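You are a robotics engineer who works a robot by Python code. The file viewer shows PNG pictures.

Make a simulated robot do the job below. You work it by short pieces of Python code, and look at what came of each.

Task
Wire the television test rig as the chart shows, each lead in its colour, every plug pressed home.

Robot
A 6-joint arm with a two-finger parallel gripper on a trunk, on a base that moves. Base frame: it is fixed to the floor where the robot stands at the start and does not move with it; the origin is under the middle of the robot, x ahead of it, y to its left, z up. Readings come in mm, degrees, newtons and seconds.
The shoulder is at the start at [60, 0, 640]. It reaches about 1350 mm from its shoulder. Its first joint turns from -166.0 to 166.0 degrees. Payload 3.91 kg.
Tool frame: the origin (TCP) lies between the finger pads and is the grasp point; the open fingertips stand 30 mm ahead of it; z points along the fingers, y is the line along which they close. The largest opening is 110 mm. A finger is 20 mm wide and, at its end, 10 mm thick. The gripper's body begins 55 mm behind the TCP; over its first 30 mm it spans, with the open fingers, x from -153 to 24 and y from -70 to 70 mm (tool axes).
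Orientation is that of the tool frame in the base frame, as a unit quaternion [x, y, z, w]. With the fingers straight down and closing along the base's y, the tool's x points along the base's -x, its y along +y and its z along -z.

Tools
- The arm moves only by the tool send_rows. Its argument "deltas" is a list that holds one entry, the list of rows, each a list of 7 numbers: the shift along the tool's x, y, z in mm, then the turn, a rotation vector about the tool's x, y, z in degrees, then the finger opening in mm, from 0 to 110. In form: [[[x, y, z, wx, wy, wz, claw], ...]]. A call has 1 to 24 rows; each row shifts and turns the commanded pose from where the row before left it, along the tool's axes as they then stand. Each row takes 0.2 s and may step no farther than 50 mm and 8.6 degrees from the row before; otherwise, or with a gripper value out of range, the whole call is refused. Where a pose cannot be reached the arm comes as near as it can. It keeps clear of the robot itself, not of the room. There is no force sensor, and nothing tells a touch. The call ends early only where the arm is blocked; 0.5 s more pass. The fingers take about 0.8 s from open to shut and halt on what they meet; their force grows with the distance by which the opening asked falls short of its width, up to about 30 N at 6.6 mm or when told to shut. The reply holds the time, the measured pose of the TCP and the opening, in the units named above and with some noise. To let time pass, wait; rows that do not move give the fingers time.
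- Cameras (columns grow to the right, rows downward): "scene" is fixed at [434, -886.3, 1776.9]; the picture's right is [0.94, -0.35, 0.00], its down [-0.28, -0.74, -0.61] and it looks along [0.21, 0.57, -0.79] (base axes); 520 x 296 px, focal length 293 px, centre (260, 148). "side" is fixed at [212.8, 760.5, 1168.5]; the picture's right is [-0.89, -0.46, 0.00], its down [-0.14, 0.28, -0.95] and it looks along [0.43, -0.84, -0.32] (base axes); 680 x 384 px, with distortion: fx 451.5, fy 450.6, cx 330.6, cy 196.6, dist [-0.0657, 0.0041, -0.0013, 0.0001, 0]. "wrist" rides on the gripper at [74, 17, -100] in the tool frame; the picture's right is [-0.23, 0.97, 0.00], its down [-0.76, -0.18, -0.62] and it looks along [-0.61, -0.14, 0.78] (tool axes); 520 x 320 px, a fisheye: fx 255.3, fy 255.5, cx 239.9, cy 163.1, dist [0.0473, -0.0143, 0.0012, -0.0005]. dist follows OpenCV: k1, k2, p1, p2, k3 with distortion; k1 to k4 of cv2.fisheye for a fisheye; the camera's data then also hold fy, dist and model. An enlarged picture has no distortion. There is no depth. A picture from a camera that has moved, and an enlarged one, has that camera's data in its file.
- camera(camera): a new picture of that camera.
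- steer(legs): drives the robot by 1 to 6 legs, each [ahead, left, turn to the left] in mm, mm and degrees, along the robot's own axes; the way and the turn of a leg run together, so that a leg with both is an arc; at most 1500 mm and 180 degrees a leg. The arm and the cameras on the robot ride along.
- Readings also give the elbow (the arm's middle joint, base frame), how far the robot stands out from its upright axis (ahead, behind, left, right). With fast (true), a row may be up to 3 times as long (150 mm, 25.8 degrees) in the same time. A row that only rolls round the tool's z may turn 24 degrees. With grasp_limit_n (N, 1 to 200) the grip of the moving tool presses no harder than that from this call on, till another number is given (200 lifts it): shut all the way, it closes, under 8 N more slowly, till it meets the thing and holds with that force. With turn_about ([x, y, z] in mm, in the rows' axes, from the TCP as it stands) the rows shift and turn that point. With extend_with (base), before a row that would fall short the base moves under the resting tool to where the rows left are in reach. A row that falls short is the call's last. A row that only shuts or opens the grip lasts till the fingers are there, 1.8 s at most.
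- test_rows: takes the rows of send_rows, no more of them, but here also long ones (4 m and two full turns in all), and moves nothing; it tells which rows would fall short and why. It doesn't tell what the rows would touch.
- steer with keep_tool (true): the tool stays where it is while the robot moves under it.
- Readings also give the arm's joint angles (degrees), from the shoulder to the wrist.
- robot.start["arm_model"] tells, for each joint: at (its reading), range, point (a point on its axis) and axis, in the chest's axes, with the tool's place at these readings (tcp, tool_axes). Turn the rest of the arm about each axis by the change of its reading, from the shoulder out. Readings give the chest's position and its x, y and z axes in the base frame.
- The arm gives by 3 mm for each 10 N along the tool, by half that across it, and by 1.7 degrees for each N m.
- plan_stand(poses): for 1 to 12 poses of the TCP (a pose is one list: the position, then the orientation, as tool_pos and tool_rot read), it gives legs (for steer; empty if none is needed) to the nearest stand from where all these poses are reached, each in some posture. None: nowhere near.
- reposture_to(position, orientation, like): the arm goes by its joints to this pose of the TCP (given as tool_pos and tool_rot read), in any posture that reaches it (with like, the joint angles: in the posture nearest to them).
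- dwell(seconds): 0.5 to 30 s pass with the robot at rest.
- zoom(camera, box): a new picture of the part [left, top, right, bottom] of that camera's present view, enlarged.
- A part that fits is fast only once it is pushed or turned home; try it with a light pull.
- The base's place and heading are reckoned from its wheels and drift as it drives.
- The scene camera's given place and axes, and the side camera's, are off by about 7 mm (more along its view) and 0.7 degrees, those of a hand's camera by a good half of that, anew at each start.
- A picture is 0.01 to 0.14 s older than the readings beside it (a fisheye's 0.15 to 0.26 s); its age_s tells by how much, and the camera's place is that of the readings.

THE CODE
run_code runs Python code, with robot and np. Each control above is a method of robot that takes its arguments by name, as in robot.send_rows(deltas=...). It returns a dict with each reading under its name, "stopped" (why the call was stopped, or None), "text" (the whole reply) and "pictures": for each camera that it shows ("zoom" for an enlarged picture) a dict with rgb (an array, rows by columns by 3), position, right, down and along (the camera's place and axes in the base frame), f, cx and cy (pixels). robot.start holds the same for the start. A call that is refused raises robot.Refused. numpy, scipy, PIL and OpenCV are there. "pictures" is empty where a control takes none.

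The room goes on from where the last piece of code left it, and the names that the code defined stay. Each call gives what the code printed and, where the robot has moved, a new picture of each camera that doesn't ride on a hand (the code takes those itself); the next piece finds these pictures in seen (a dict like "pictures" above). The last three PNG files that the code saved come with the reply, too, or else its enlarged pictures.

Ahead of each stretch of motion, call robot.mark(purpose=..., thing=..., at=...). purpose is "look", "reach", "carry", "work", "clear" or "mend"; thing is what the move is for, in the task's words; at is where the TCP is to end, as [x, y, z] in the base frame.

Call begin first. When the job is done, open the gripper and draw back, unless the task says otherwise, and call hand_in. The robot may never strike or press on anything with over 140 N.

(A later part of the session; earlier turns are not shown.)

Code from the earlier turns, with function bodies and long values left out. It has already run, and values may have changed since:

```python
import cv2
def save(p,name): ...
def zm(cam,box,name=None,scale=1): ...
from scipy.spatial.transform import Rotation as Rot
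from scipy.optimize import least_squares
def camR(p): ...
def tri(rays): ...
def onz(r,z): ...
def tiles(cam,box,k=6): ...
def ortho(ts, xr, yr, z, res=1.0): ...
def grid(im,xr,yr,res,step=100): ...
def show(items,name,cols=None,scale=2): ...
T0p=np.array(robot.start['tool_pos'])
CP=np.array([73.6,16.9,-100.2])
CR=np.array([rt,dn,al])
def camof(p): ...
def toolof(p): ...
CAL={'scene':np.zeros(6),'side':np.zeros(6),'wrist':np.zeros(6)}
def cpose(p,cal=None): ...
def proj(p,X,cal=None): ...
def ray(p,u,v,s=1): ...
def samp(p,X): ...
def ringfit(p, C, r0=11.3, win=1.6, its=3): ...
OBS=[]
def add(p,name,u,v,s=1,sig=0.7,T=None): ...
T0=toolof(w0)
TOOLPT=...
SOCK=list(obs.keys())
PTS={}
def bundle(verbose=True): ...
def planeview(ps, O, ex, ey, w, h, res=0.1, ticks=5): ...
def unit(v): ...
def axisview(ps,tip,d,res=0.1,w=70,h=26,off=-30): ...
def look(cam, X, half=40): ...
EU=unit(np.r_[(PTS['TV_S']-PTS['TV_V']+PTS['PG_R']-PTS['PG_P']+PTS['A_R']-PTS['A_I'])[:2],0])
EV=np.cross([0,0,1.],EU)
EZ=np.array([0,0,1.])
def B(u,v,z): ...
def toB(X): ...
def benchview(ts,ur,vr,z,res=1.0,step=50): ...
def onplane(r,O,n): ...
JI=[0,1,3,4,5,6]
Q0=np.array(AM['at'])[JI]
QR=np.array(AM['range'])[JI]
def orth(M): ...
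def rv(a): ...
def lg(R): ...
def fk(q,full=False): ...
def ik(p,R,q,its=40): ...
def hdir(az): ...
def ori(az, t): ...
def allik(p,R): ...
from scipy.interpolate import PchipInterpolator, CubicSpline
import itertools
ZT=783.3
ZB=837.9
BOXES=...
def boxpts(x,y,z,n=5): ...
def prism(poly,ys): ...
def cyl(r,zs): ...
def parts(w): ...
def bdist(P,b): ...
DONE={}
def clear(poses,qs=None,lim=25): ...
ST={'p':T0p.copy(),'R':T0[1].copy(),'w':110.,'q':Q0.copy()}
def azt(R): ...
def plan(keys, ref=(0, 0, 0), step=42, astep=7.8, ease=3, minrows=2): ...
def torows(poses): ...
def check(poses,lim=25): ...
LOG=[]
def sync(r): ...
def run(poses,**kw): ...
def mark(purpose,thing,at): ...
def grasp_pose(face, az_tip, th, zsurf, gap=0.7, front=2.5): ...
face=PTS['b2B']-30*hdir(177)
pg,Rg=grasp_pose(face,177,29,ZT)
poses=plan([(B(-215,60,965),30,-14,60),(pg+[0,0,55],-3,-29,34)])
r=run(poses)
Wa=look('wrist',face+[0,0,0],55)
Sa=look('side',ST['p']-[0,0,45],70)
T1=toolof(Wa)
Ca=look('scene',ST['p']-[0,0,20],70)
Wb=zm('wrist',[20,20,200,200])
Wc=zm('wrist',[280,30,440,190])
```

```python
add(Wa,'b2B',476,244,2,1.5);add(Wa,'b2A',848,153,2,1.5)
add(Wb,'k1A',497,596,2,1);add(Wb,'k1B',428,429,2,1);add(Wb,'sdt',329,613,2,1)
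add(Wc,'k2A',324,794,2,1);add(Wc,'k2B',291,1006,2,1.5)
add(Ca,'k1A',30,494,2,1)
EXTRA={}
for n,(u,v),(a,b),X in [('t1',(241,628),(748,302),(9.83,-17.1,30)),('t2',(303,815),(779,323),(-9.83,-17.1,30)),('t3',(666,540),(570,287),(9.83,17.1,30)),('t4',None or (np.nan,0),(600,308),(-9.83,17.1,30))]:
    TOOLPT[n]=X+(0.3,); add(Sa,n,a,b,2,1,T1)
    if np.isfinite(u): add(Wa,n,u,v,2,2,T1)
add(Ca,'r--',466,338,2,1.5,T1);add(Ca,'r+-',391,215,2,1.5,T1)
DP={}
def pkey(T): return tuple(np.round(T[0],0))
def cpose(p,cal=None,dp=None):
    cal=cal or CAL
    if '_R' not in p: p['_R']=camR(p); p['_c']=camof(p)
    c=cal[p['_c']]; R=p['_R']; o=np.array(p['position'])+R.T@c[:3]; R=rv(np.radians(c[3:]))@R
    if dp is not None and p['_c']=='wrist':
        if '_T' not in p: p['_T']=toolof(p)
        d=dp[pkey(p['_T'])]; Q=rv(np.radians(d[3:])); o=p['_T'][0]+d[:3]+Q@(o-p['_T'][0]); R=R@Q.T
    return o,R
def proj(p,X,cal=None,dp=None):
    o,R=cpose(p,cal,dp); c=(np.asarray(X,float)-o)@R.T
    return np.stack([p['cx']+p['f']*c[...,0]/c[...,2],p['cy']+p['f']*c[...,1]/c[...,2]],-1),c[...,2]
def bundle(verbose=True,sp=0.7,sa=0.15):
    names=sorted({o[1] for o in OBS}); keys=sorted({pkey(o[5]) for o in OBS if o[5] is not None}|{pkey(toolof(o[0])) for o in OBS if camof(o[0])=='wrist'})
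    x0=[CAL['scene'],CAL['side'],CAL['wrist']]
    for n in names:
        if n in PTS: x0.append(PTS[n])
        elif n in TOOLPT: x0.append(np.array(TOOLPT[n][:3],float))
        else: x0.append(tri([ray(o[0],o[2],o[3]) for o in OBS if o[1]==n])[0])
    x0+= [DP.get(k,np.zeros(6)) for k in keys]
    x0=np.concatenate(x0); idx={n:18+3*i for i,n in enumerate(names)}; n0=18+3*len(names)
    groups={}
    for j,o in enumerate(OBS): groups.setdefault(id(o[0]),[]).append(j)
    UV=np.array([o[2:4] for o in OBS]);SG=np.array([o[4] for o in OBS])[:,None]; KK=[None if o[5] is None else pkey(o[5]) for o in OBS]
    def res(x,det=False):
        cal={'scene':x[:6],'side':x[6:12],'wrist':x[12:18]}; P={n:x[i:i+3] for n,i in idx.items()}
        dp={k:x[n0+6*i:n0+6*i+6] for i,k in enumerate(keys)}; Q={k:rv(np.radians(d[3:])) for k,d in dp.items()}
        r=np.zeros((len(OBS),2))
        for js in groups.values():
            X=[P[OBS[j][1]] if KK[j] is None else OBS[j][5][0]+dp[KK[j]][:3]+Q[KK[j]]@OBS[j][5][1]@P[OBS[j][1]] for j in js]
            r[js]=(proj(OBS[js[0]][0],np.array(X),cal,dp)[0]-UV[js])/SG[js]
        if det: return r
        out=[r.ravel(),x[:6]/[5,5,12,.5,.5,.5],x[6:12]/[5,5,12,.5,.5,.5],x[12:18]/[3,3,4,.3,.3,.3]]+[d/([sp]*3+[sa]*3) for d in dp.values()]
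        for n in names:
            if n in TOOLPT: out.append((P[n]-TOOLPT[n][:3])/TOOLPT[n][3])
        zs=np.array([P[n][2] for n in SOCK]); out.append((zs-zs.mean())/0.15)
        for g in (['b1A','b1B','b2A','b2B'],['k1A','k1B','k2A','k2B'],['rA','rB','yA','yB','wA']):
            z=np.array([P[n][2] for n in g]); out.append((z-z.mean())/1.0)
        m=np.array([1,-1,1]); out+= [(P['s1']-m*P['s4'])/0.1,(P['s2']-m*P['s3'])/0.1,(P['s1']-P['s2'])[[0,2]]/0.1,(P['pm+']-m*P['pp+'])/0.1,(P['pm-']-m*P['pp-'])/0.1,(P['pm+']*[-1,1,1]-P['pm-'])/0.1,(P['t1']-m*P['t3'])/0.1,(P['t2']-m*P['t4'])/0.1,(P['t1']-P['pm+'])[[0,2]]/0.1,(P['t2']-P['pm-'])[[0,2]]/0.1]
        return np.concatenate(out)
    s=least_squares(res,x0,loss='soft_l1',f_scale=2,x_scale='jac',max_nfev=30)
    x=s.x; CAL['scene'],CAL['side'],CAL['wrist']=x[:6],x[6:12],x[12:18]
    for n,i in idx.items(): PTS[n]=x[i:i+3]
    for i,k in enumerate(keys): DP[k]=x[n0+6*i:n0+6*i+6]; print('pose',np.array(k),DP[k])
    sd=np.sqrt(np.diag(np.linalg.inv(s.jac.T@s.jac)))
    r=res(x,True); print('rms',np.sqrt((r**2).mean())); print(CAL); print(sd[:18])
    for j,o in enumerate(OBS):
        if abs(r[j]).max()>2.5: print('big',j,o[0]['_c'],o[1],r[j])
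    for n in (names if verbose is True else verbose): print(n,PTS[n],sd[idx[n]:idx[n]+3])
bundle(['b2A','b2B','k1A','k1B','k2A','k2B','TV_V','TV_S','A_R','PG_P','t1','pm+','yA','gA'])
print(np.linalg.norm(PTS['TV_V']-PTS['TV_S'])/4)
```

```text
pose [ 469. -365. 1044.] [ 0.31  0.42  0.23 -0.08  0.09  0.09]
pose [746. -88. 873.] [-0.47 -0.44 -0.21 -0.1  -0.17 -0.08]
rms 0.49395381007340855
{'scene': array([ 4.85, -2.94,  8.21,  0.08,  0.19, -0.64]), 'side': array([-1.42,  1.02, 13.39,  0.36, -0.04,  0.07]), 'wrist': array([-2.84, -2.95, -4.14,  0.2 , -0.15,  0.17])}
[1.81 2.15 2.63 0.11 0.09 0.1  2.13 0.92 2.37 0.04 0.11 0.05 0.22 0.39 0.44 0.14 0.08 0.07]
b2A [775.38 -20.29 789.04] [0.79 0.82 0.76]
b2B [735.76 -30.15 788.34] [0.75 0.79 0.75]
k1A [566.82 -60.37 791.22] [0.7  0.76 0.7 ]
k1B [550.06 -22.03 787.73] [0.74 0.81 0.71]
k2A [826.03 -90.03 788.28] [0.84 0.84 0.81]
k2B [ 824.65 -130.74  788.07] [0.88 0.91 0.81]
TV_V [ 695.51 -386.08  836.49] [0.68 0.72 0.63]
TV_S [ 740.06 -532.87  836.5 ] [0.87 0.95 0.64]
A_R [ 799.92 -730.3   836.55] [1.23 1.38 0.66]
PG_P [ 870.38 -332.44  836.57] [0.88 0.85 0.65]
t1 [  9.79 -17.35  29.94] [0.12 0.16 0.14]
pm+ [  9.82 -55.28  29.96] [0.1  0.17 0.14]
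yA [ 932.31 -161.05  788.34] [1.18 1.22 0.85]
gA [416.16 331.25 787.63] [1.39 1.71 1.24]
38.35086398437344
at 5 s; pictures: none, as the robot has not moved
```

```python
EU=unit(np.r_[(PTS['TV_S']-PTS['TV_V']+PTS['PG_R']-PTS['PG_P']+PTS['A_R']-PTS['A_I'])[:2],0]); EV=np.cross(EZ,EU); OB=np.r_[PTS['TV_V'][:2],0]
def setz(zt,zb):
    global ZT,ZB
    for k,b in list(BOXES.items()):
        if abs(b[5]-ZB)<4: BOXES[k]=b[:5]+(b[5]-ZB+zb,)
    ZT,ZB=zt,zb; BOXES['table']=BOXES['table'][:5]+(ZT,)
setz(781.7,836.5)
KIND={'blue':dict(rb=7.2,rp=3.175,lp=30.,ch=1.8),'black':dict(rb=6.25,rp=2.75,lp=9.5,ch=1.6),'rca':dict(rb=6.4,rp=1.6,lp=9.5,ch=1.5),'green':dict(rb=6.,rp=1.75,lp=14.,ch=1.5)}
def edge(p,X,N,win,smooth=0.06):
    # strongest colour edge along N through each X (mm offsets)
    n=41; ts=np.linspace(-win,win,n); P=X[:,None,:]+ts[None,:,None]*N[:,None,:]
    im,ok=samp(p,P); im=np.sqrt(np.maximum(im,0)+4)*16
    g=np.linalg.norm(np.gradient(im,axis=1),axis=2); g[:,:2]=0; g[:,-2:]=0
    g=g*(1-0.3*(ts/win)**2); k=np.clip(g.argmax(1),2,n-3); i=np.arange(len(X))
    # centroid round the peak
    wt=np.clip(g-0.6*g[i,k][:,None],0,None)*(abs(np.arange(n)[None]-k[:,None])<=6); t=(wt*ts).sum(1)/np.maximum(wt.sum(1),1e-9)
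    return t,g[i,k]/(ts[1]-ts[0]),ok.all(1)
def contour(o,F,d,K,use):
    X=[];N=[];tag=[]
    n=unit(np.cross(d,F-o)); m=np.cross(n,d); m*=np.sign(m@(o-F)); D=np.linalg.norm(np.cross(d,F-o))
    for key,r,ss in (('body',K['rb'],np.linspace(*use.get('bs',(-20.5,-1.8)),16)),('pin',K['rp'],np.linspace(use.get('p0',2.0),K['lp']-K['ch']-0.6,12))):
        if use.get(key,1):
            for sg in(-1,1):
                for s in ss: X.append(F+s*d+sg*n*r/np.sqrt(1-(r/D)**2));N.append(sg*n);tag.append(key)
    ca=(unit(o-F)@d)   # >0: the face is seen
    for key,r,s,angs in (('rim',K['rb']-0.5,0,[-50,-42,-35,35,42,50]),('tip',K['rp']*0.55,K['lp'],[-30,-15,0,15,30])):
        if use.get(key,1):
            for a in np.radians(angs):
                X.append(F+s*d+r*(np.sin(a)*n-np.sign(ca)*np.cos(a)*m));N.append(d);tag.append(key)
    return np.array(X),np.array(N),tag
def fitplug(pics,F,d,K,prior=None,free=(),wins=(2.0,1.2,0.7,0.5),uses=None,verbose=True):
    F=np.array(F,float);d=unit(d);K=dict(K); uses=uses or [{}]*len(pics)
    for win in wins:
        M=[]
        for p,use in zip(pics,uses):
            o,_=cpose(p); X,N,tag=contour(o,F,d,K,use); px=np.linalg.norm(F-o)/p['f']
            t,st,ok=edge(p,X,N,max(win,2.5*px)); Y=X+t[:,None]*N; ok&=st*px>use.get('min',3)
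            vr=Y-o; vr/=np.linalg.norm(vr,axis=1)[:,None]; Nn=N-(N*vr).sum(1)[:,None]*vr; Nn/=np.linalg.norm(Nn,axis=1)[:,None]
            M.append((o,Nn,ok,use,np.array([{'body':1,'pin':1.5,'rim':2.5,'tip':2.}[g] for g in tag])*max(0.03,0.35*px)/use.get('w',1)))
        e1=unit(np.cross(d,[0.3,0.5,0.81]));e2=np.cross(d,e1)
        def un(x):
            K2=dict(K); K2.update({k:K[k]+x[5+i] for i,k in enumerate(free)}); return F+x[:3],unit(d+x[3]*e1/50+x[4]*e2/50),K2
        def res(x):
            F2,d2,K2=un(x); out=[]
            for o,Nn,ok,use,sg in M:
                X,_,_=contour(o,F2,d2,K2,use); r=((X-o)*Nn).sum(1)/sg; out.append((np.sign(r)*np.sqrt(np.log1p((r/c)**2))*c)[ok])
            out.append(x/8)
            if prior: out.append(np.atleast_1d(prior(F2,d2)))
            return np.concatenate(out)
        c=max(1.5,win*4); s=least_squares(res,np.zeros(5+len(free))); F,d,K=un(s.x)
    sd=np.sqrt(np.diag(np.linalg.inv(s.jac.T@s.jac)))
    if verbose: print('fit: n',len(s.fun),'median',np.median(abs(s.fun)).round(2),'sd',sd,{k:round(K[k],3) for k in free})
    return F,d,K
def overlay(p,F,d,K,half=None,size=520,extra=()):
    o,_=cpose(p); c=F+d*(K['lp']-22)/2; half=half or (K['lp']+26)/2+7
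    uv,dep=proj(p,c); h=half*p['f']/dep; s=size/(2*h)
    A=np.array([[s,0,-(uv[0]-h-0.5)*s-0.5],[0,s,-(uv[1]-h-0.5)*s-0.5]])
    im=np.ascontiguousarray(cv2.warpAffine(np.asarray(p['rgb']).astype(np.uint8),A,(size,size),flags=cv2.INTER_CUBIC))
    for X,col in [(contour(o,F,d,K,{})[0],(255,0,255))]+[(np.atleast_2d(e),(0,255,0)) for e in extra]:
        for q in (proj(p,X)[0]-(uv-h))*s-0.5: cv2.circle(im,(int(q[0]*16),int(q[1]*16)),18,col,-1,cv2.LINE_AA,4)
    return im
def onsurf(z,sz=0.05,sa=0.3): return lambda F,d:[((F-11*d)[2]-z)/sz,np.degrees(d[2])/sa]
Wd=look('wrist',face,33)
for n in('b2A','b2B'):
    F0=onz(ray(Wa,*{'b2B':(476,244),'b2A':(848,153)}[n],2),788.9)-30*hdir(174)
    F,d,K=fitplug([Wa],F0,hdir(174),KIND['blue'],onsurf(788.9),free=('rb','rp','lp')); print(toB(F),np.degrees(np.arctan2(d@EV,d@EU)),d)
F,d,K=fitplug([Wd],F,d,KIND['blue'],onsurf(788.9),free=('rb','rp','lp')); print(toB(F),np.degrees(np.arctan2(d@EV,d@EU)),d)
Fk,dk,Kk=fitplug([Wc],onz(ray(Wc,324,794,2),788)-9.5*hdir(-105),hdir(-105),KIND['black'],onsurf(788),free=('rb','rp','lp'))
show([overlay(Wd,F,d,K),overlay(Sa,F,d,K),overlay(Wc,Fk,dk,Kk)],'z1.png',scale=1)
```

```text
fit: n 77 median 0.57 sd [0.03 0.08 0.08 0.16 0.22 0.02 0.03 0.13] {'rb': np.float64(7.467), 'rp': np.float64(1.108), 'lp': np.float64(28.655)}
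[-297.95  181.09  788.9 ] 177.92156822386545 [-0.25  0.97  0.  ]
fit: n 77 median 0.69 sd [0.03 0.09 0.08 0.12 0.24 0.02 0.03 0.13] {'rb': np.float64(7.459), 'rp': np.float64(1.33), 'lp': np.float64(28.328)}
[-300.11  139.85  788.9 ] 177.88736638127304 [-0.25  0.97  0.  ]
fit: n 77 median 0.74 sd [0.02 0.06 0.08 0.11 0.24 0.01 0.02 0.09] {'rb': np.float64(7.458), 'rp': np.float64(1.195), 'lp': np.float64(28.236)}
[-300.12  139.89  788.9 ] 177.66971521572992 [-0.25  0.97  0.  ]
fit: n 77 median 0.21 sd [0.16 0.03 0.08 0.16 0.25 0.03 0.04 0.21] {'rb': np.float64(6.218), 'rp': np.float64(1.334), 'lp': np.float64(8.334)}
at 5 s; pictures: z1.png
```

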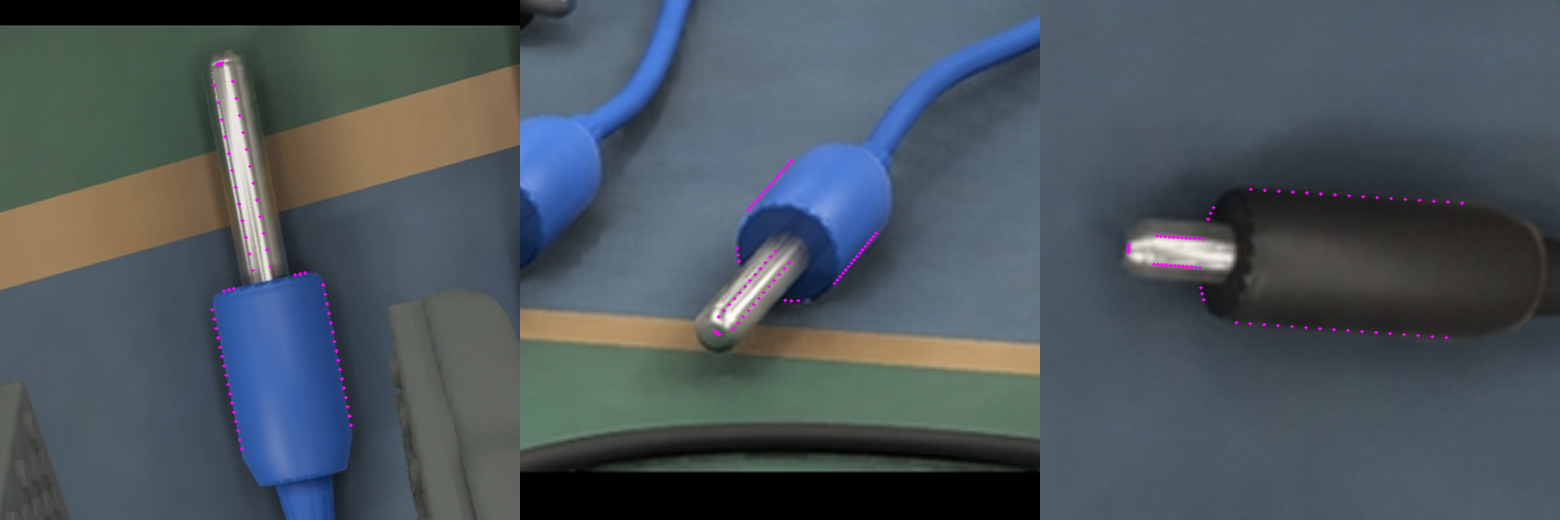

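```python
KIND['blue'].update(rb=7.47,lp=30.); KIND['black'].update(rb=6.22)
setz(781.5,836.5)
def azof(d): return float(np.degrees(np.arctan2(d@EV,d@EU)))
pg,Rg=grasp_pose(F,azof(d),29,ZT,gap=0.8,front=2.5)
poses=plan([(pg+[0,0,22],azof(d)-180,-29,30),(pg,azof(d)-180,-29,27)],step=16,ease=2); check(poses)
r=run(poses); print(ST['p'],ST['raw'])
Sa=look('side',F,40); Wa=look('wrist',F,33)
show([Sa],'z1.png'); show([Wa],'z2.png')
print('low corner z',(ST['p']+ST['R']@[-10,0,30])[2])
```

```text
rows 5 max step 15.1 0.5 | q min [14. 16. 95. 25. 80. 53.] max [14. 18. 98. 26. 84. 56.] dq [0. 1. 1. 0. 1. 1.] 
near: {('tips', 'table'): (0.8, 4), ('orange', 'table'): (14.4, 4), ('fing', 'table'): (23.4, 4)}
t 6.2 err(b) [-0.34  1.36 -0.24] [-0.12  0.09  0.22] width 27.7 q [14.1 17.2 98.7 25.5 79.9 53.2]
[750.07 -82.54 813.14] [749.  -83.2 811. ]
low corner z 782.0480242940641
at 6 s; pictures: scene, side, z1.png, z2.png
```

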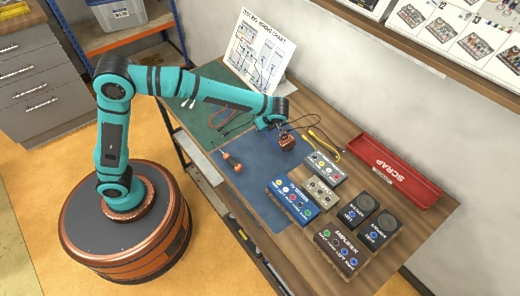

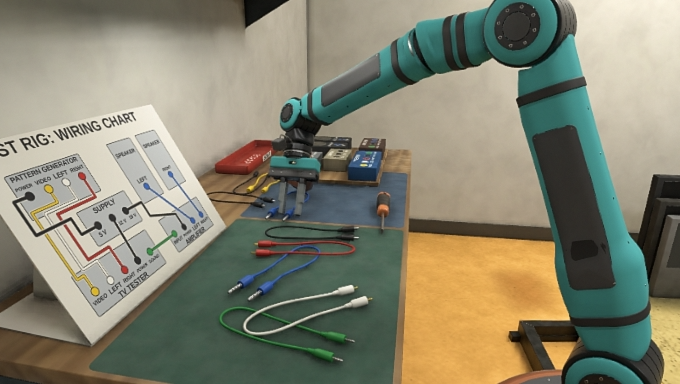

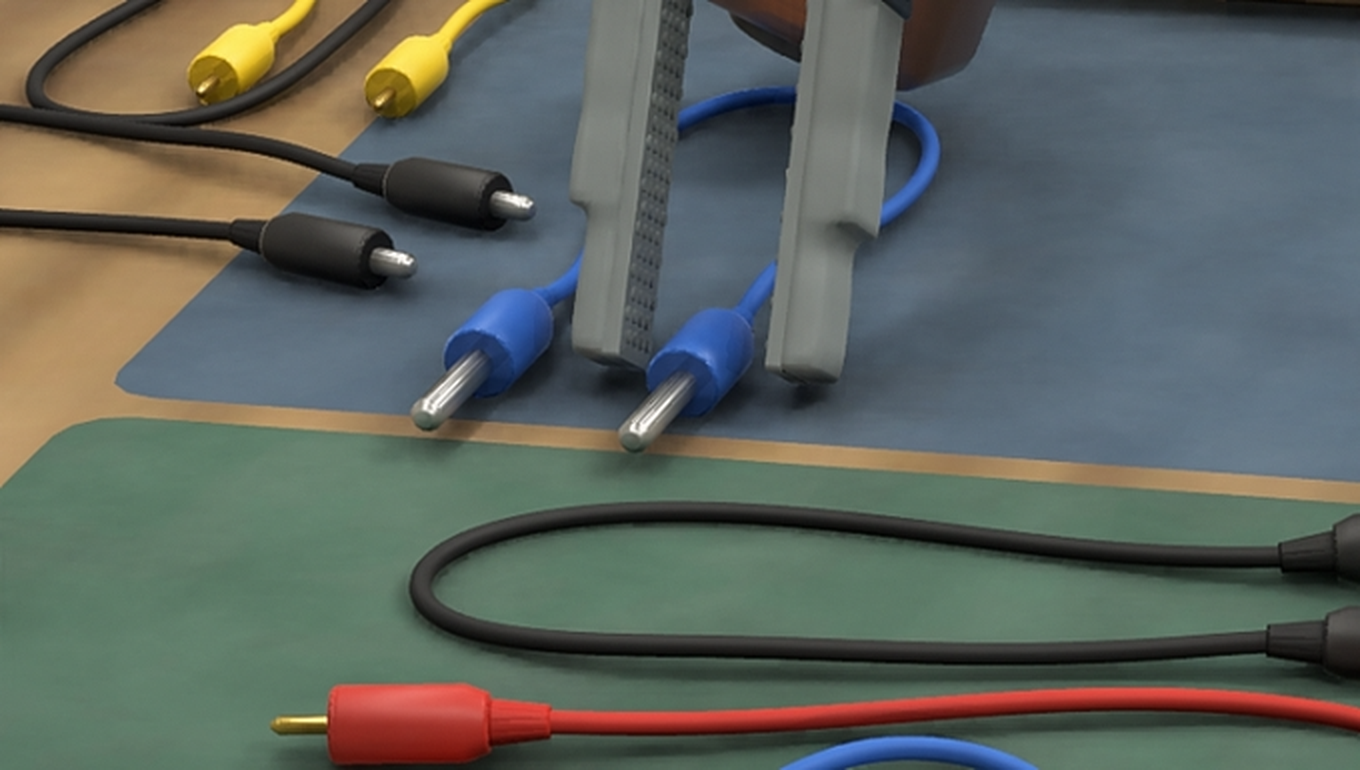

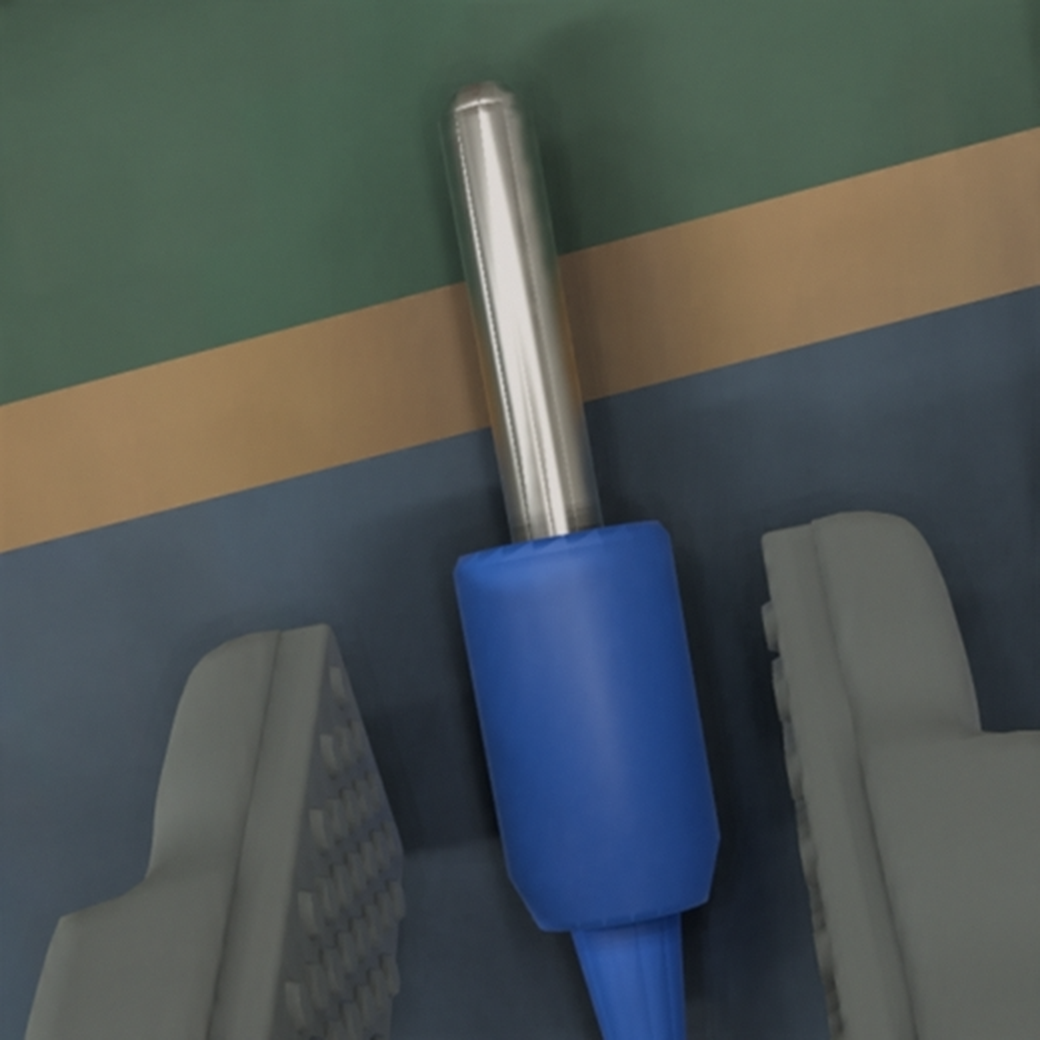

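```python
BODY={'pin':0,'tip':0}
def fit2(pics,F,d,K,prior=None,free=(),uses=None,verbose=True,w0=(2.0,1.2,0.7)):
    uses=uses or [{}]*len(pics)
    F,d,K=fitplug(pics,F,d,K,prior,free,wins=w0,uses=[{**u,**BODY} for u in uses],verbose=False)
    return fitplug(pics,F,d,K,prior,free,wins=(0.45,0.4),uses=uses,verbose=verbose)
for p in (Wd,Wa):
    F2,d2,K2=fit2([p],F,d,KIND['blue'],onsurf(789.0),free=('rb',),uses=[BODY]); T=toolof(p); print(toB(F2),azof(d2),T[1].T@(F2-T[0]),np.linalg.norm(F2-cpose(p)[0]))
F3,d3,K3=fit2([Wa,Sa],F,d,KIND['blue'],None,free=('rb',),uses=[BODY,BODY]); print(toB(F3),d3)
for i in range(3):
    w=robot.camera(camera='wrist')['pictures']['wrist']; print(w['position'],w['along'].tolist())
for X in ([-9.8,-14.15,30],[9.8,-14.15,30],[9.8,14.15,30],[-9.8,14.15,30]): print(proj(Wa,ST['p']+ST['R']@X)[0]*2,proj(Sa,ST['p']+ST['R']@X)[0]*2)
show([overlay(Wa,F2,d2,K2),overlay(Sa,F2,d2,K2)],'z1.png',scale=1)
```

```text
fit: n 46 median 0.13 sd [0.02 0.06 0.08 0.13 0.24 0.01] {'rb': np.float64(7.456)}
[-300.12  140.09  789.  ] 176.77780328021194 [-14.28   3.54  88.17] 211.78151991620538
fit: n 46 median 0.14 sd [0.02 0.05 0.08 0.12 0.24 0.01] {'rb': np.float64(7.336)}
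[-299.99  142.42  789.  ] 176.83951832165144 [10.54  1.34 33.4 ] 152.006637243452
fit: n 80 median 0.23 sd [0.02 0.06 0.1  0.16 0.33 0.01] {'rb': np.float64(7.478)}
[-300.17  142.15  786.01] [-0.24  0.97  0.01]
[762.6 -62.7 936.4] [-0.0999, -0.1848, -0.9776]
[762.6 -62.7 936.4] [-0.0999, -0.1848, -0.9776]
[762.6 -62.7 936.4] [-0.0999, -0.1848, -0.9776]
[408.94 855.65] [777.8  384.69]
[333.02 619.98] [750.75 370.36]
[755.04 533.46] [608.58 359.02]
[800.71 781.65] [638.04 373.48]
at 6 s; pictures: z1.png
```

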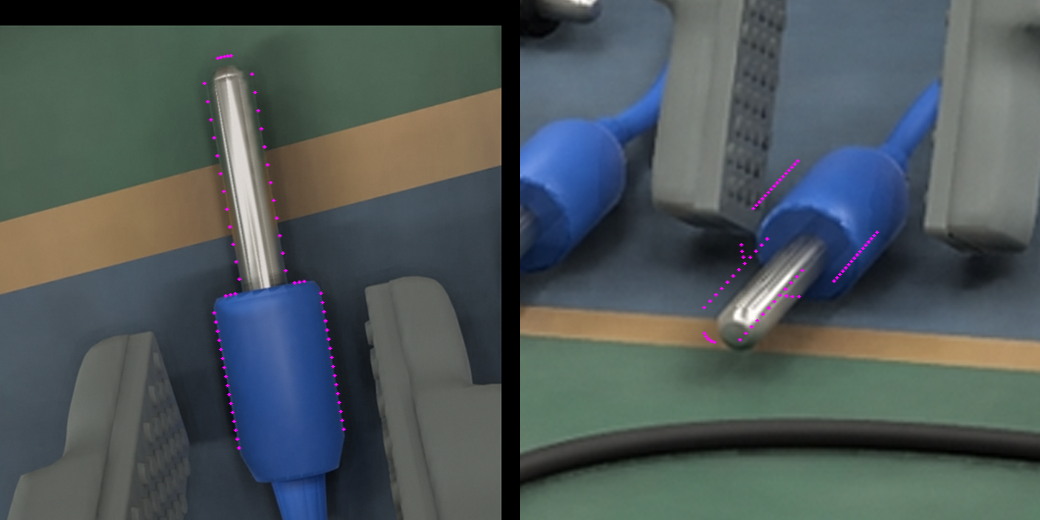

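```python
def crop(p,X,half,size=780,pts=()):
    uv,dep=proj(p,X); h=half*p['f']/dep; s=size/(2*h); o=uv-h
    A=np.array([[s,0,-(o[0]-0.5)*s-0.5],[0,s,-(o[1]-0.5)*s-0.5]])
    im=np.ascontiguousarray(cv2.warpAffine(np.asarray(p['rgb']).astype(np.uint8),A,(size,size),flags=cv2.INTER_CUBIC))
    q=dict(p); q.update(rgb=im.copy(),f=p['f']*s,cx=(p['cx']-o[0])*s,cy=(p['cy']-o[1])*s)
    for X in pts:
        z=proj(q,X)[0]-0.5; cv2.circle(im,(int(z[0]*16),int(z[1]*16)),30,(255,0,255),-1,cv2.LINE_AA,4)
    return q,im
def avg(cam,X,half,n=4):
    ps=[look(cam,X,half) for _ in range(n)]; p=dict(ps[0]); a=np.array([q['rgb'] for q in ps],float); p['rgb']=a.mean(0); return p,a.std(0).mean()
p,sd=avg('side',F,40); print('grain',sd)
cs=[ST['p']-2.4*EV+[0,0,1]+ST['R']@X for X in ([-9.8,-14.15,30],[9.8,-14.15,30],[9.8,14.15,30],[-9.8,14.15,30])]
q,im=crop(Sa,F-10*d,28,1100,cs); show([im],'z1.png',scale=1); print([proj(q,c)[0] for c in cs])
Fs,ds,Ks=fit2([Sa],F,d,KIND['blue'],lambda F_,d_:[(F_-F)@EU/0.1,(F_-F)@EV/0.1,(azof(d_)-176.8)/0.1],free=('rb',),uses=[BODY]); print(toB(Fs),ds)
pk=look('side',PTS['k1B'],40); Fs,ds,Ks=fit2([pk],PTS['k1B']-9.5*hdir(-88),hdir(-88),KIND['black'],lambda F_,d_:[(F_-PTS['k1B'])@EU/0.5,(azof(d_)+88)/0.5],free=('rb',),uses=[BODY]); print(toB(Fs),ds)
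pk=look('side',PTS['rA'],40); Fs,ds,Ks=fit2([pk],PTS['rA']-9.5*hdir(102),hdir(102),KIND['rca'],lambda F_,d_:[((F_-PTS['rA'])@EU-2)/0.5,(azof(d_)-102)/0.5],free=('rb',),uses=[BODY]); print(toB(Fs),ds)
pk=look('side',PTS['gA'],40); Fs,ds,Ks=fit2([pk],PTS['gA']-14*hdir(-105),hdir(-105),KIND['green'],lambda F_,d_:[((F_-PTS['gA'])@EU-3.6)/0.5,(azof(d_)+105)/0.5],free=('rb',),uses=[BODY]); print(toB(Fs),ds)
```

```text
grain 0.6025773040394206
[array([895.4 , 611.84]), array([794.13, 557.44]), array([257.2 , 514.75]), array([367.6 , 569.62])]
fit: n 47 median 0.17 sd [0.08 0.09 0.11 0.19 0.3  0.03] {'rb': np.float64(7.442)}
[-300.12  139.89  788.47] [-0.24  0.97 -0.  ]
fit: n 46 median 0.37 sd [0.25 0.46 0.23 0.33 0.41 0.03] {'rb': np.float64(7.455)}
[-390.58  -23.74  788.3 ] [-0.95 -0.32  0.03]
fit: n 46 median 0.2 sd [0.35 0.43 0.26 0.34 0.4  0.02] {'rb': np.float64(6.202)}
[-498.39  145.92  789.89] [0.88 0.48 0.02]
fit: n 46 median 0.15 sd [0.24 0.45 0.41 0.19 0.57 0.02] {'rb': np.float64(5.99)}
[-763.9   -46.04  787.06] [-1.   -0.03 -0.  ]
at 6 s; pictures: z1.png
```

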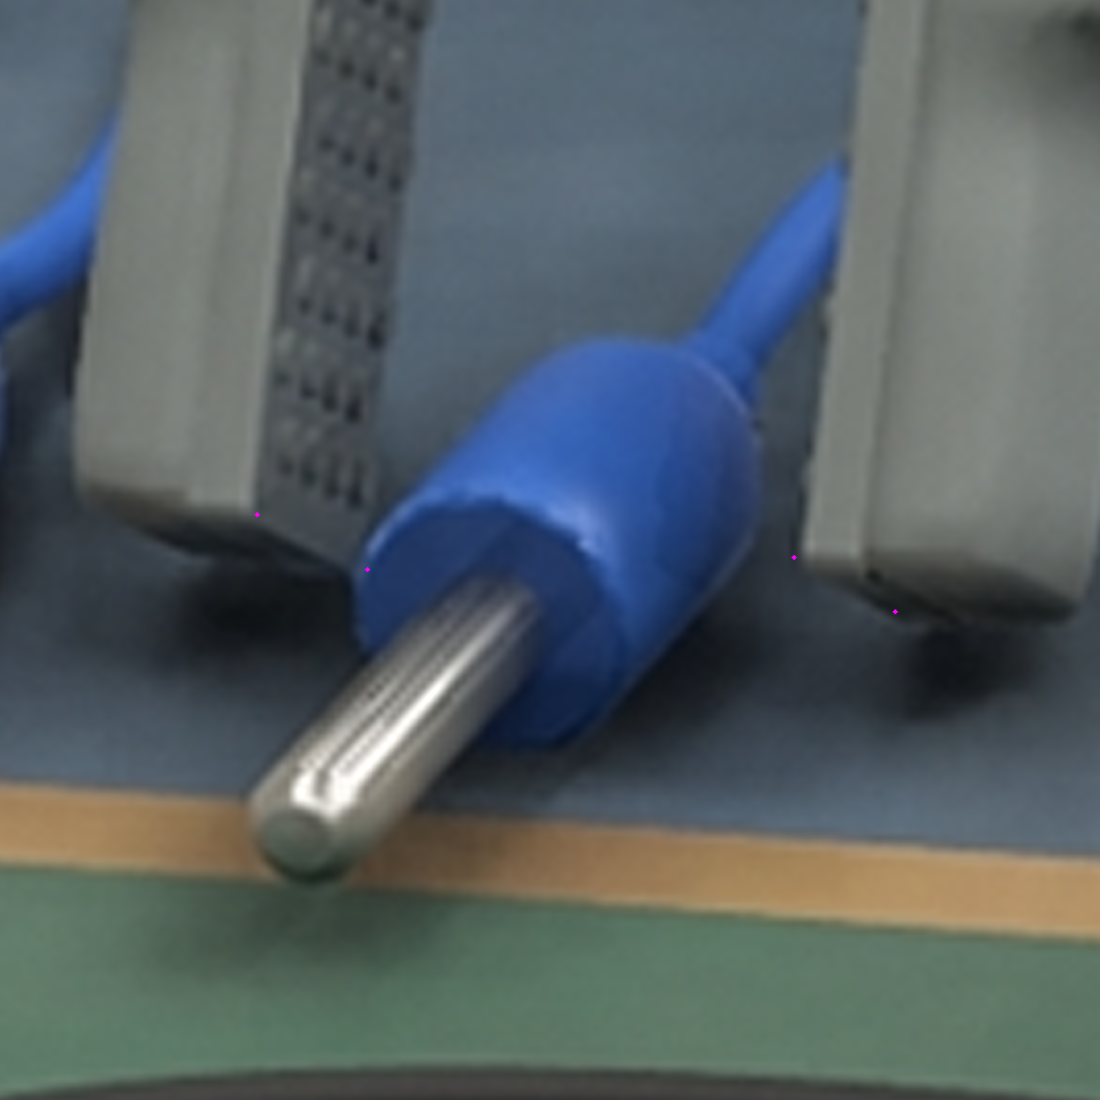

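```python
ST['p']=ST['p']-2.3*EV+[0,0,1.4]
def sync(r,pred=None,moved=0):
    w=robot.camera(camera='wrist')['pictures']['wrist']; p,R=toolof(w); raw=np.array(r['tool_pos']); Rr=Rot.from_quat(r['tool_rot']).as_matrix()
    pm=(p+raw)/2; Rm=rv(0.5*lg(Rr@R.T))@R
    ST.update(q=np.array(r['joint angles'])[JI],width=r['width'],t=r['t'],raw=raw,camp=p,camR=R,pm=pm,Rm=Rm)
    sp=0.25+0.004*moved; k=sp**2/(sp**2+0.9**2); ka=min(0.7,k)
    ST['p']=pred[0]+k*(pm-pred[0]); ST['R']=rv(ka*lg(Rm@pred[1].T))@pred[1]
def run(poses,**kw):
    rows=torows(poses); moved=np.linalg.norm(poses[-1][0]-ST['p'])+300*np.linalg.norm(lg(poses[-1][1]@ST['R'].T))
    for i in range(0,len(rows),24):
        r=robot.send_rows(deltas=[rows[i:i+24]],**kw)
        if r['stopped']: print('STOPPED',r['stopped'],r['text']); break
    sync(r,poses[-1],moved); ST['w']=poses[-1][2]; LOG.append((poses[-1],dict(ST)))
    b=toB(poses[-1][0]); print('t',r['t'],'read-plan',toB(ST['raw'])-b,toB(ST['camp'])-b,np.degrees(lg(ST['camR']@poses[-1][1].T)),'width',r['width'],'q',ST['q'])
    return r
def wlook(Xt,half=30):
    # wrist picture about a tool-frame point; its pose is replaced by my estimate of the tool's pose
    p=look('wrist',ST['camp']+ST['camR']@np.array(Xt,float),half); return repose(p)
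def repose(p):
    Rc=CR@ST['R'].T; p=dict(p); p.update(position=ST['p']+ST['R']@CP,right=Rc[0],down=Rc[1],along=Rc[2]); p.pop('_R',None); p.pop('_T',None); p['_R']=Rc; p['_c']='wrist'; return p
def toT(X): return ST['R'].T@(np.array(X)-ST['p'])
def frT(X): return ST['p']+ST['R']@np.array(X,float)
KIND['blue'].update(rb=7.45,lp=29.5); KIND['rca'].update(rb=6.22);KIND['green'].update(rb=5.98)
p1=ST['p']+1.2*ST['R'][:,1]+[0,0,-1.5]
r=run([(p1,ST['R'],24),(p1,ST['R'],0)])
HF=np.array([10.5,0,34.5]);HD=np.array([np.sin(np.radians(61)),0,np.cos(np.radians(61))])
Wa=wlook(HF,33)
Fh,dh,_=fit2([Wa],frT(HF),ST['R']@HD,KIND['blue'],lambda F_,d_:[np.degrees(d_[2])/0.5],uses=[{'bs':(-8,-1.5)}]); print(toT(Fh),ST['R'].T@dh,toB(Fh))
Sa=look('side',Fh,40)
show([overlay(Wa,Fh,dh,KIND['blue'],size=700),overlay(Sa,Fh,dh,KIND['blue'],size=700)],'z1.png',scale=1)
```

```text
t 6.8 read-plan [-0.58 -0.17 -2.94] [ 0.58  0.34 -1.11] [ 0.08  0.07 -0.01] width 12.7 q [14.  17.4 98.6 25.6 80.  53.2]
fit: n 68 median 1.33 sd [0.03 0.06 0.26 0.12 0.33] {}
[ 7.75 -0.3  36.83] [0.86 0.19 0.47] [-299.23  139.66  784.4 ]
at 7 s; pictures: scene, side, z1.png
```

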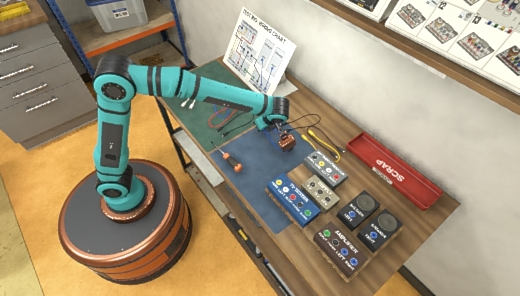

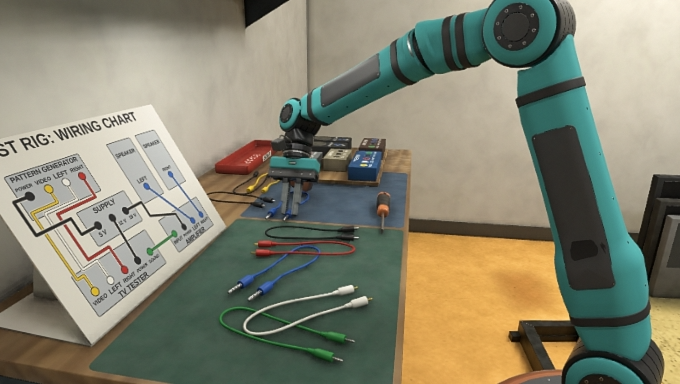

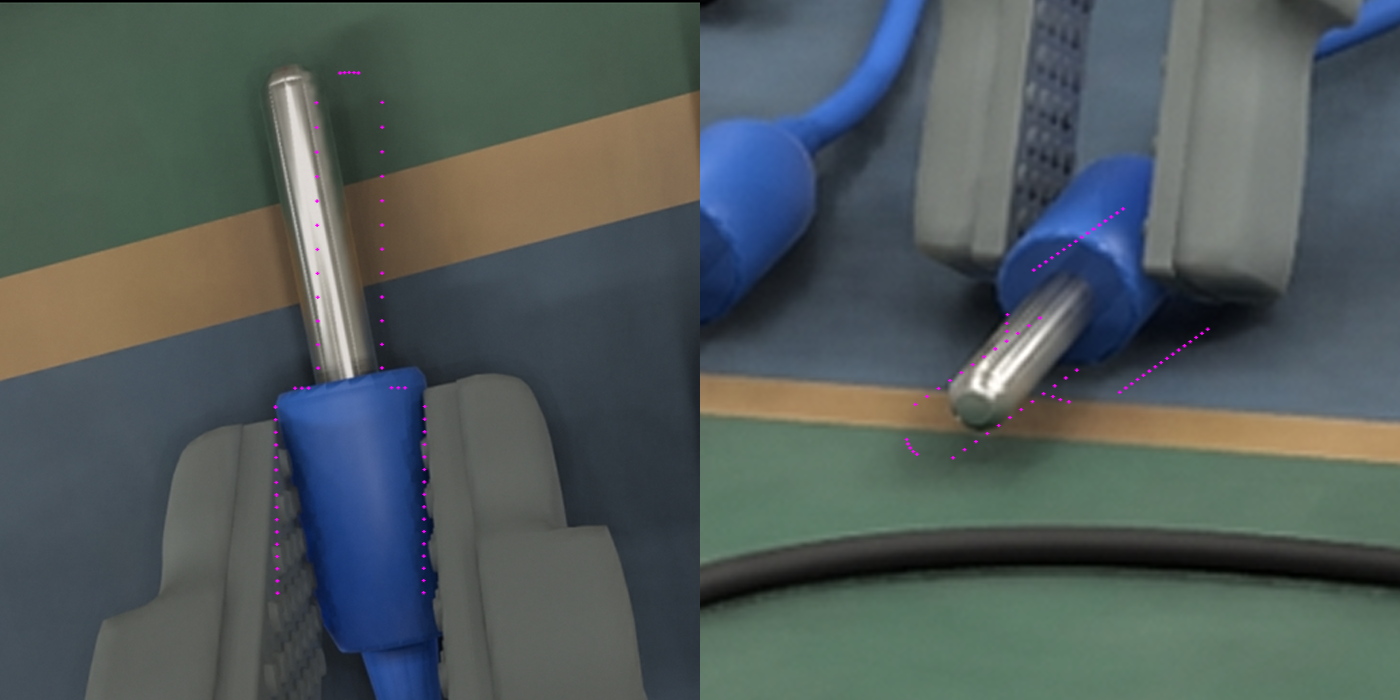

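```python
az0,t0_=azt(ST['R'])
keys=[(ST['p']+[0,0,45],az0+3,-27,0),(B(-225,95,985),40,-5,0),(B(-130,50,1150),80,38,0),(B(10,0,1185),90,61,0)]
poses=plan(keys); check(poses)
mark('carry','blue lead, first plug to amplifier RIGHT',PTS['A_R']+[0,0,25]-20*EV)
r=run(poses)
Sa=look('side',ST['p']-[0,0,150],230); show([Sa],'z1.png')
Ca=look('scene',ST['p']-[0,0,150],200); show([Ca],'z2.png')
Sb=look('side',frT(HF),40); Wa=wlook(HF+5*HD,30); Cb=look('scene',frT(HF),40)
show([crop(p,frT(HF),38,520)[1] for p in (Sb,Wa,Cb)],'z3.png',scale=1)
```

```text
rows 21 max step 40.4 7.5 | q min [ 12.  -1.  83.  -1.  61. -74.] max [44. 17. 97. 57. 90. 53.] dq [ 5.  2.  3. 10.  4. 11.] 
near: {('tips', 'table'): (13.7, 0)}
t 11.8 read-plan [ 1.09 -0.03 -4.4 ] [ 0.14  0.04 -4.19] [ 0.24 -0.11 -0.27] width 12.7 q [ 43.8   4.8  84.3  57.4  64.9 -73.8]
at 13 s; pictures: scene, side, z1.png, z2.png, z3.png
```

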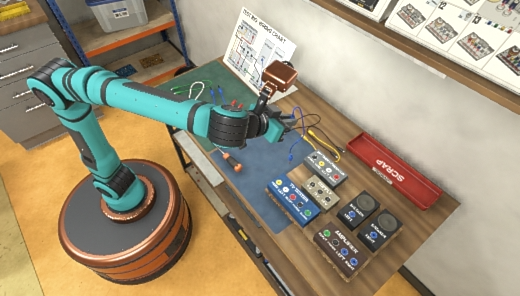

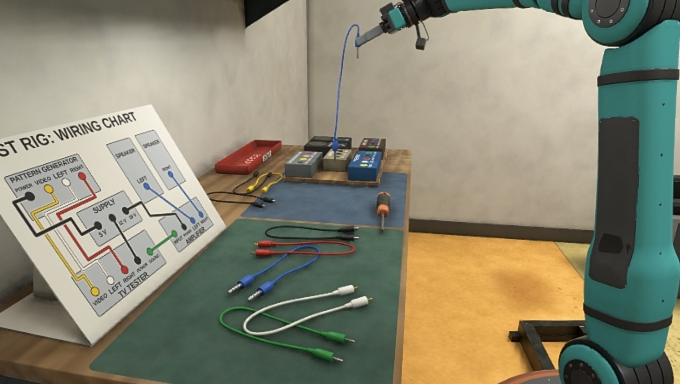

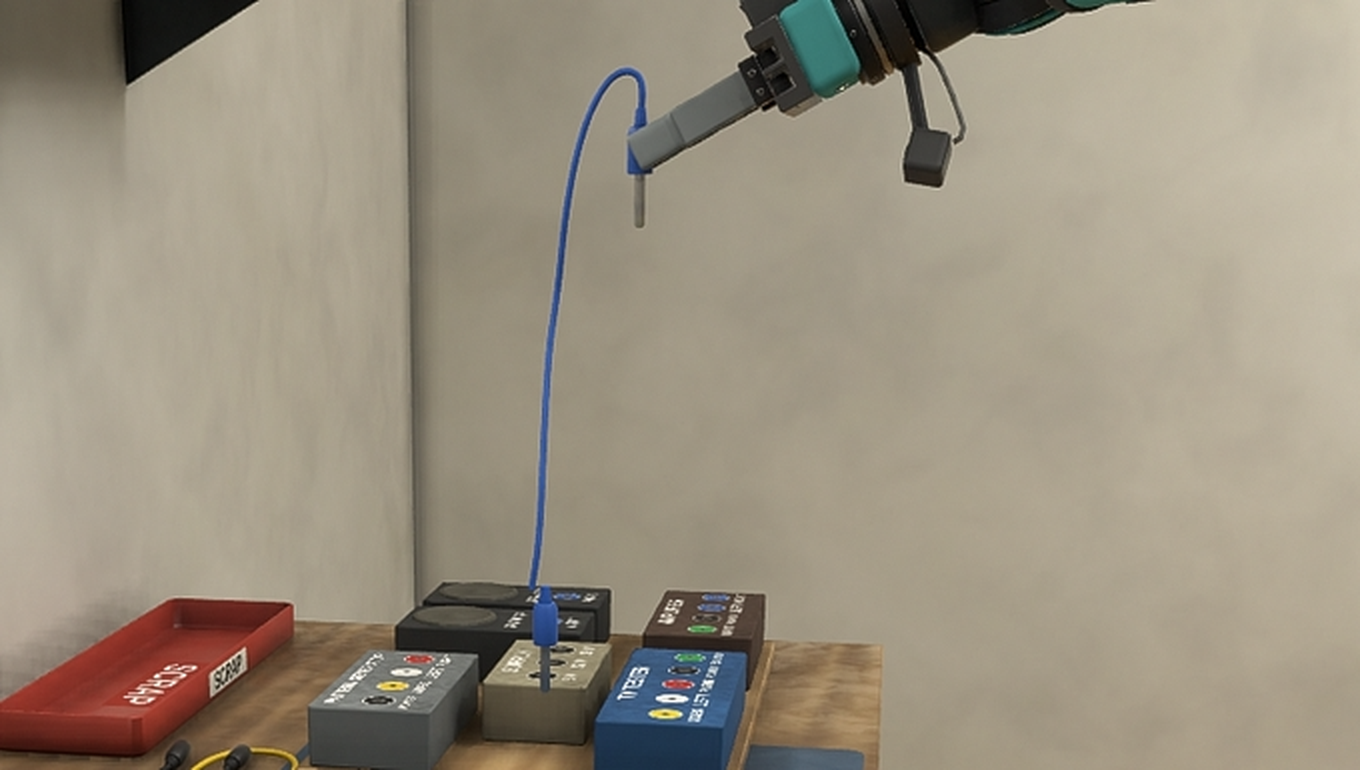

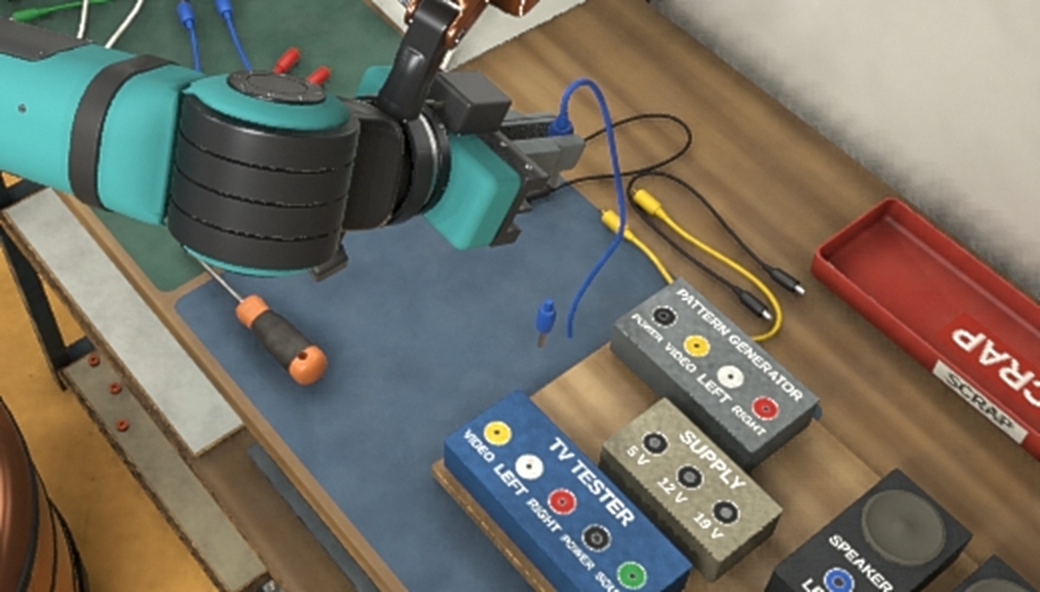

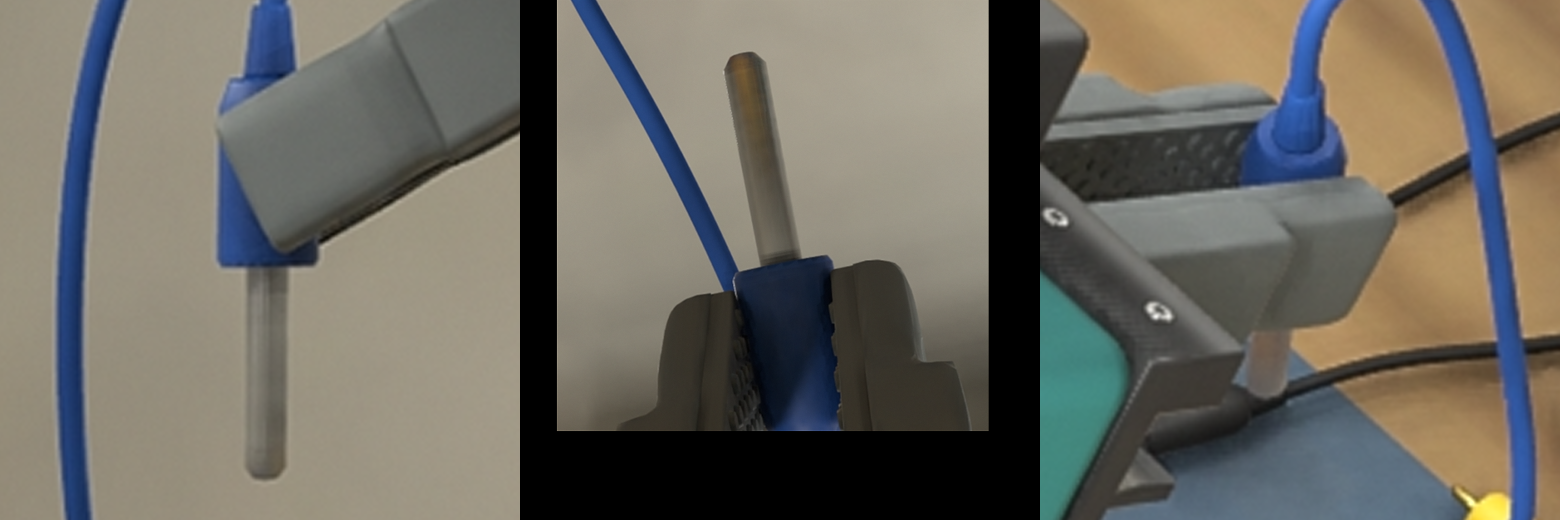

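```python
vs=[]
for i in range(4):
    p=look('side',B(10,70,880),60); vs.append(crop(p,B(10,70,880),55,390)[1])
for i in range(4):
    p=look('scene',B(10,70,880),60); vs.append(crop(p,B(10,70,880),55,390)[1])
show(vs,'z1.png',4,1)
Sb=look('side',frT(HF),40); Wa=wlook(HF+5*HD,30)
cs=[frT([x,6.35+10,30]) for x in (10,-10)]
q,im=crop(Sb,frT(HF),34,900,cs+[frT(HF),frT(HF+29.5*HD)]); show([im],'z2.png',scale=1); print([proj(q,c)[0] for c in cs])
```

```text
[array([472.63, 413.98]), array([348.2 , 164.78])]
at 19 s; pictures: z1.png, z2.png
```

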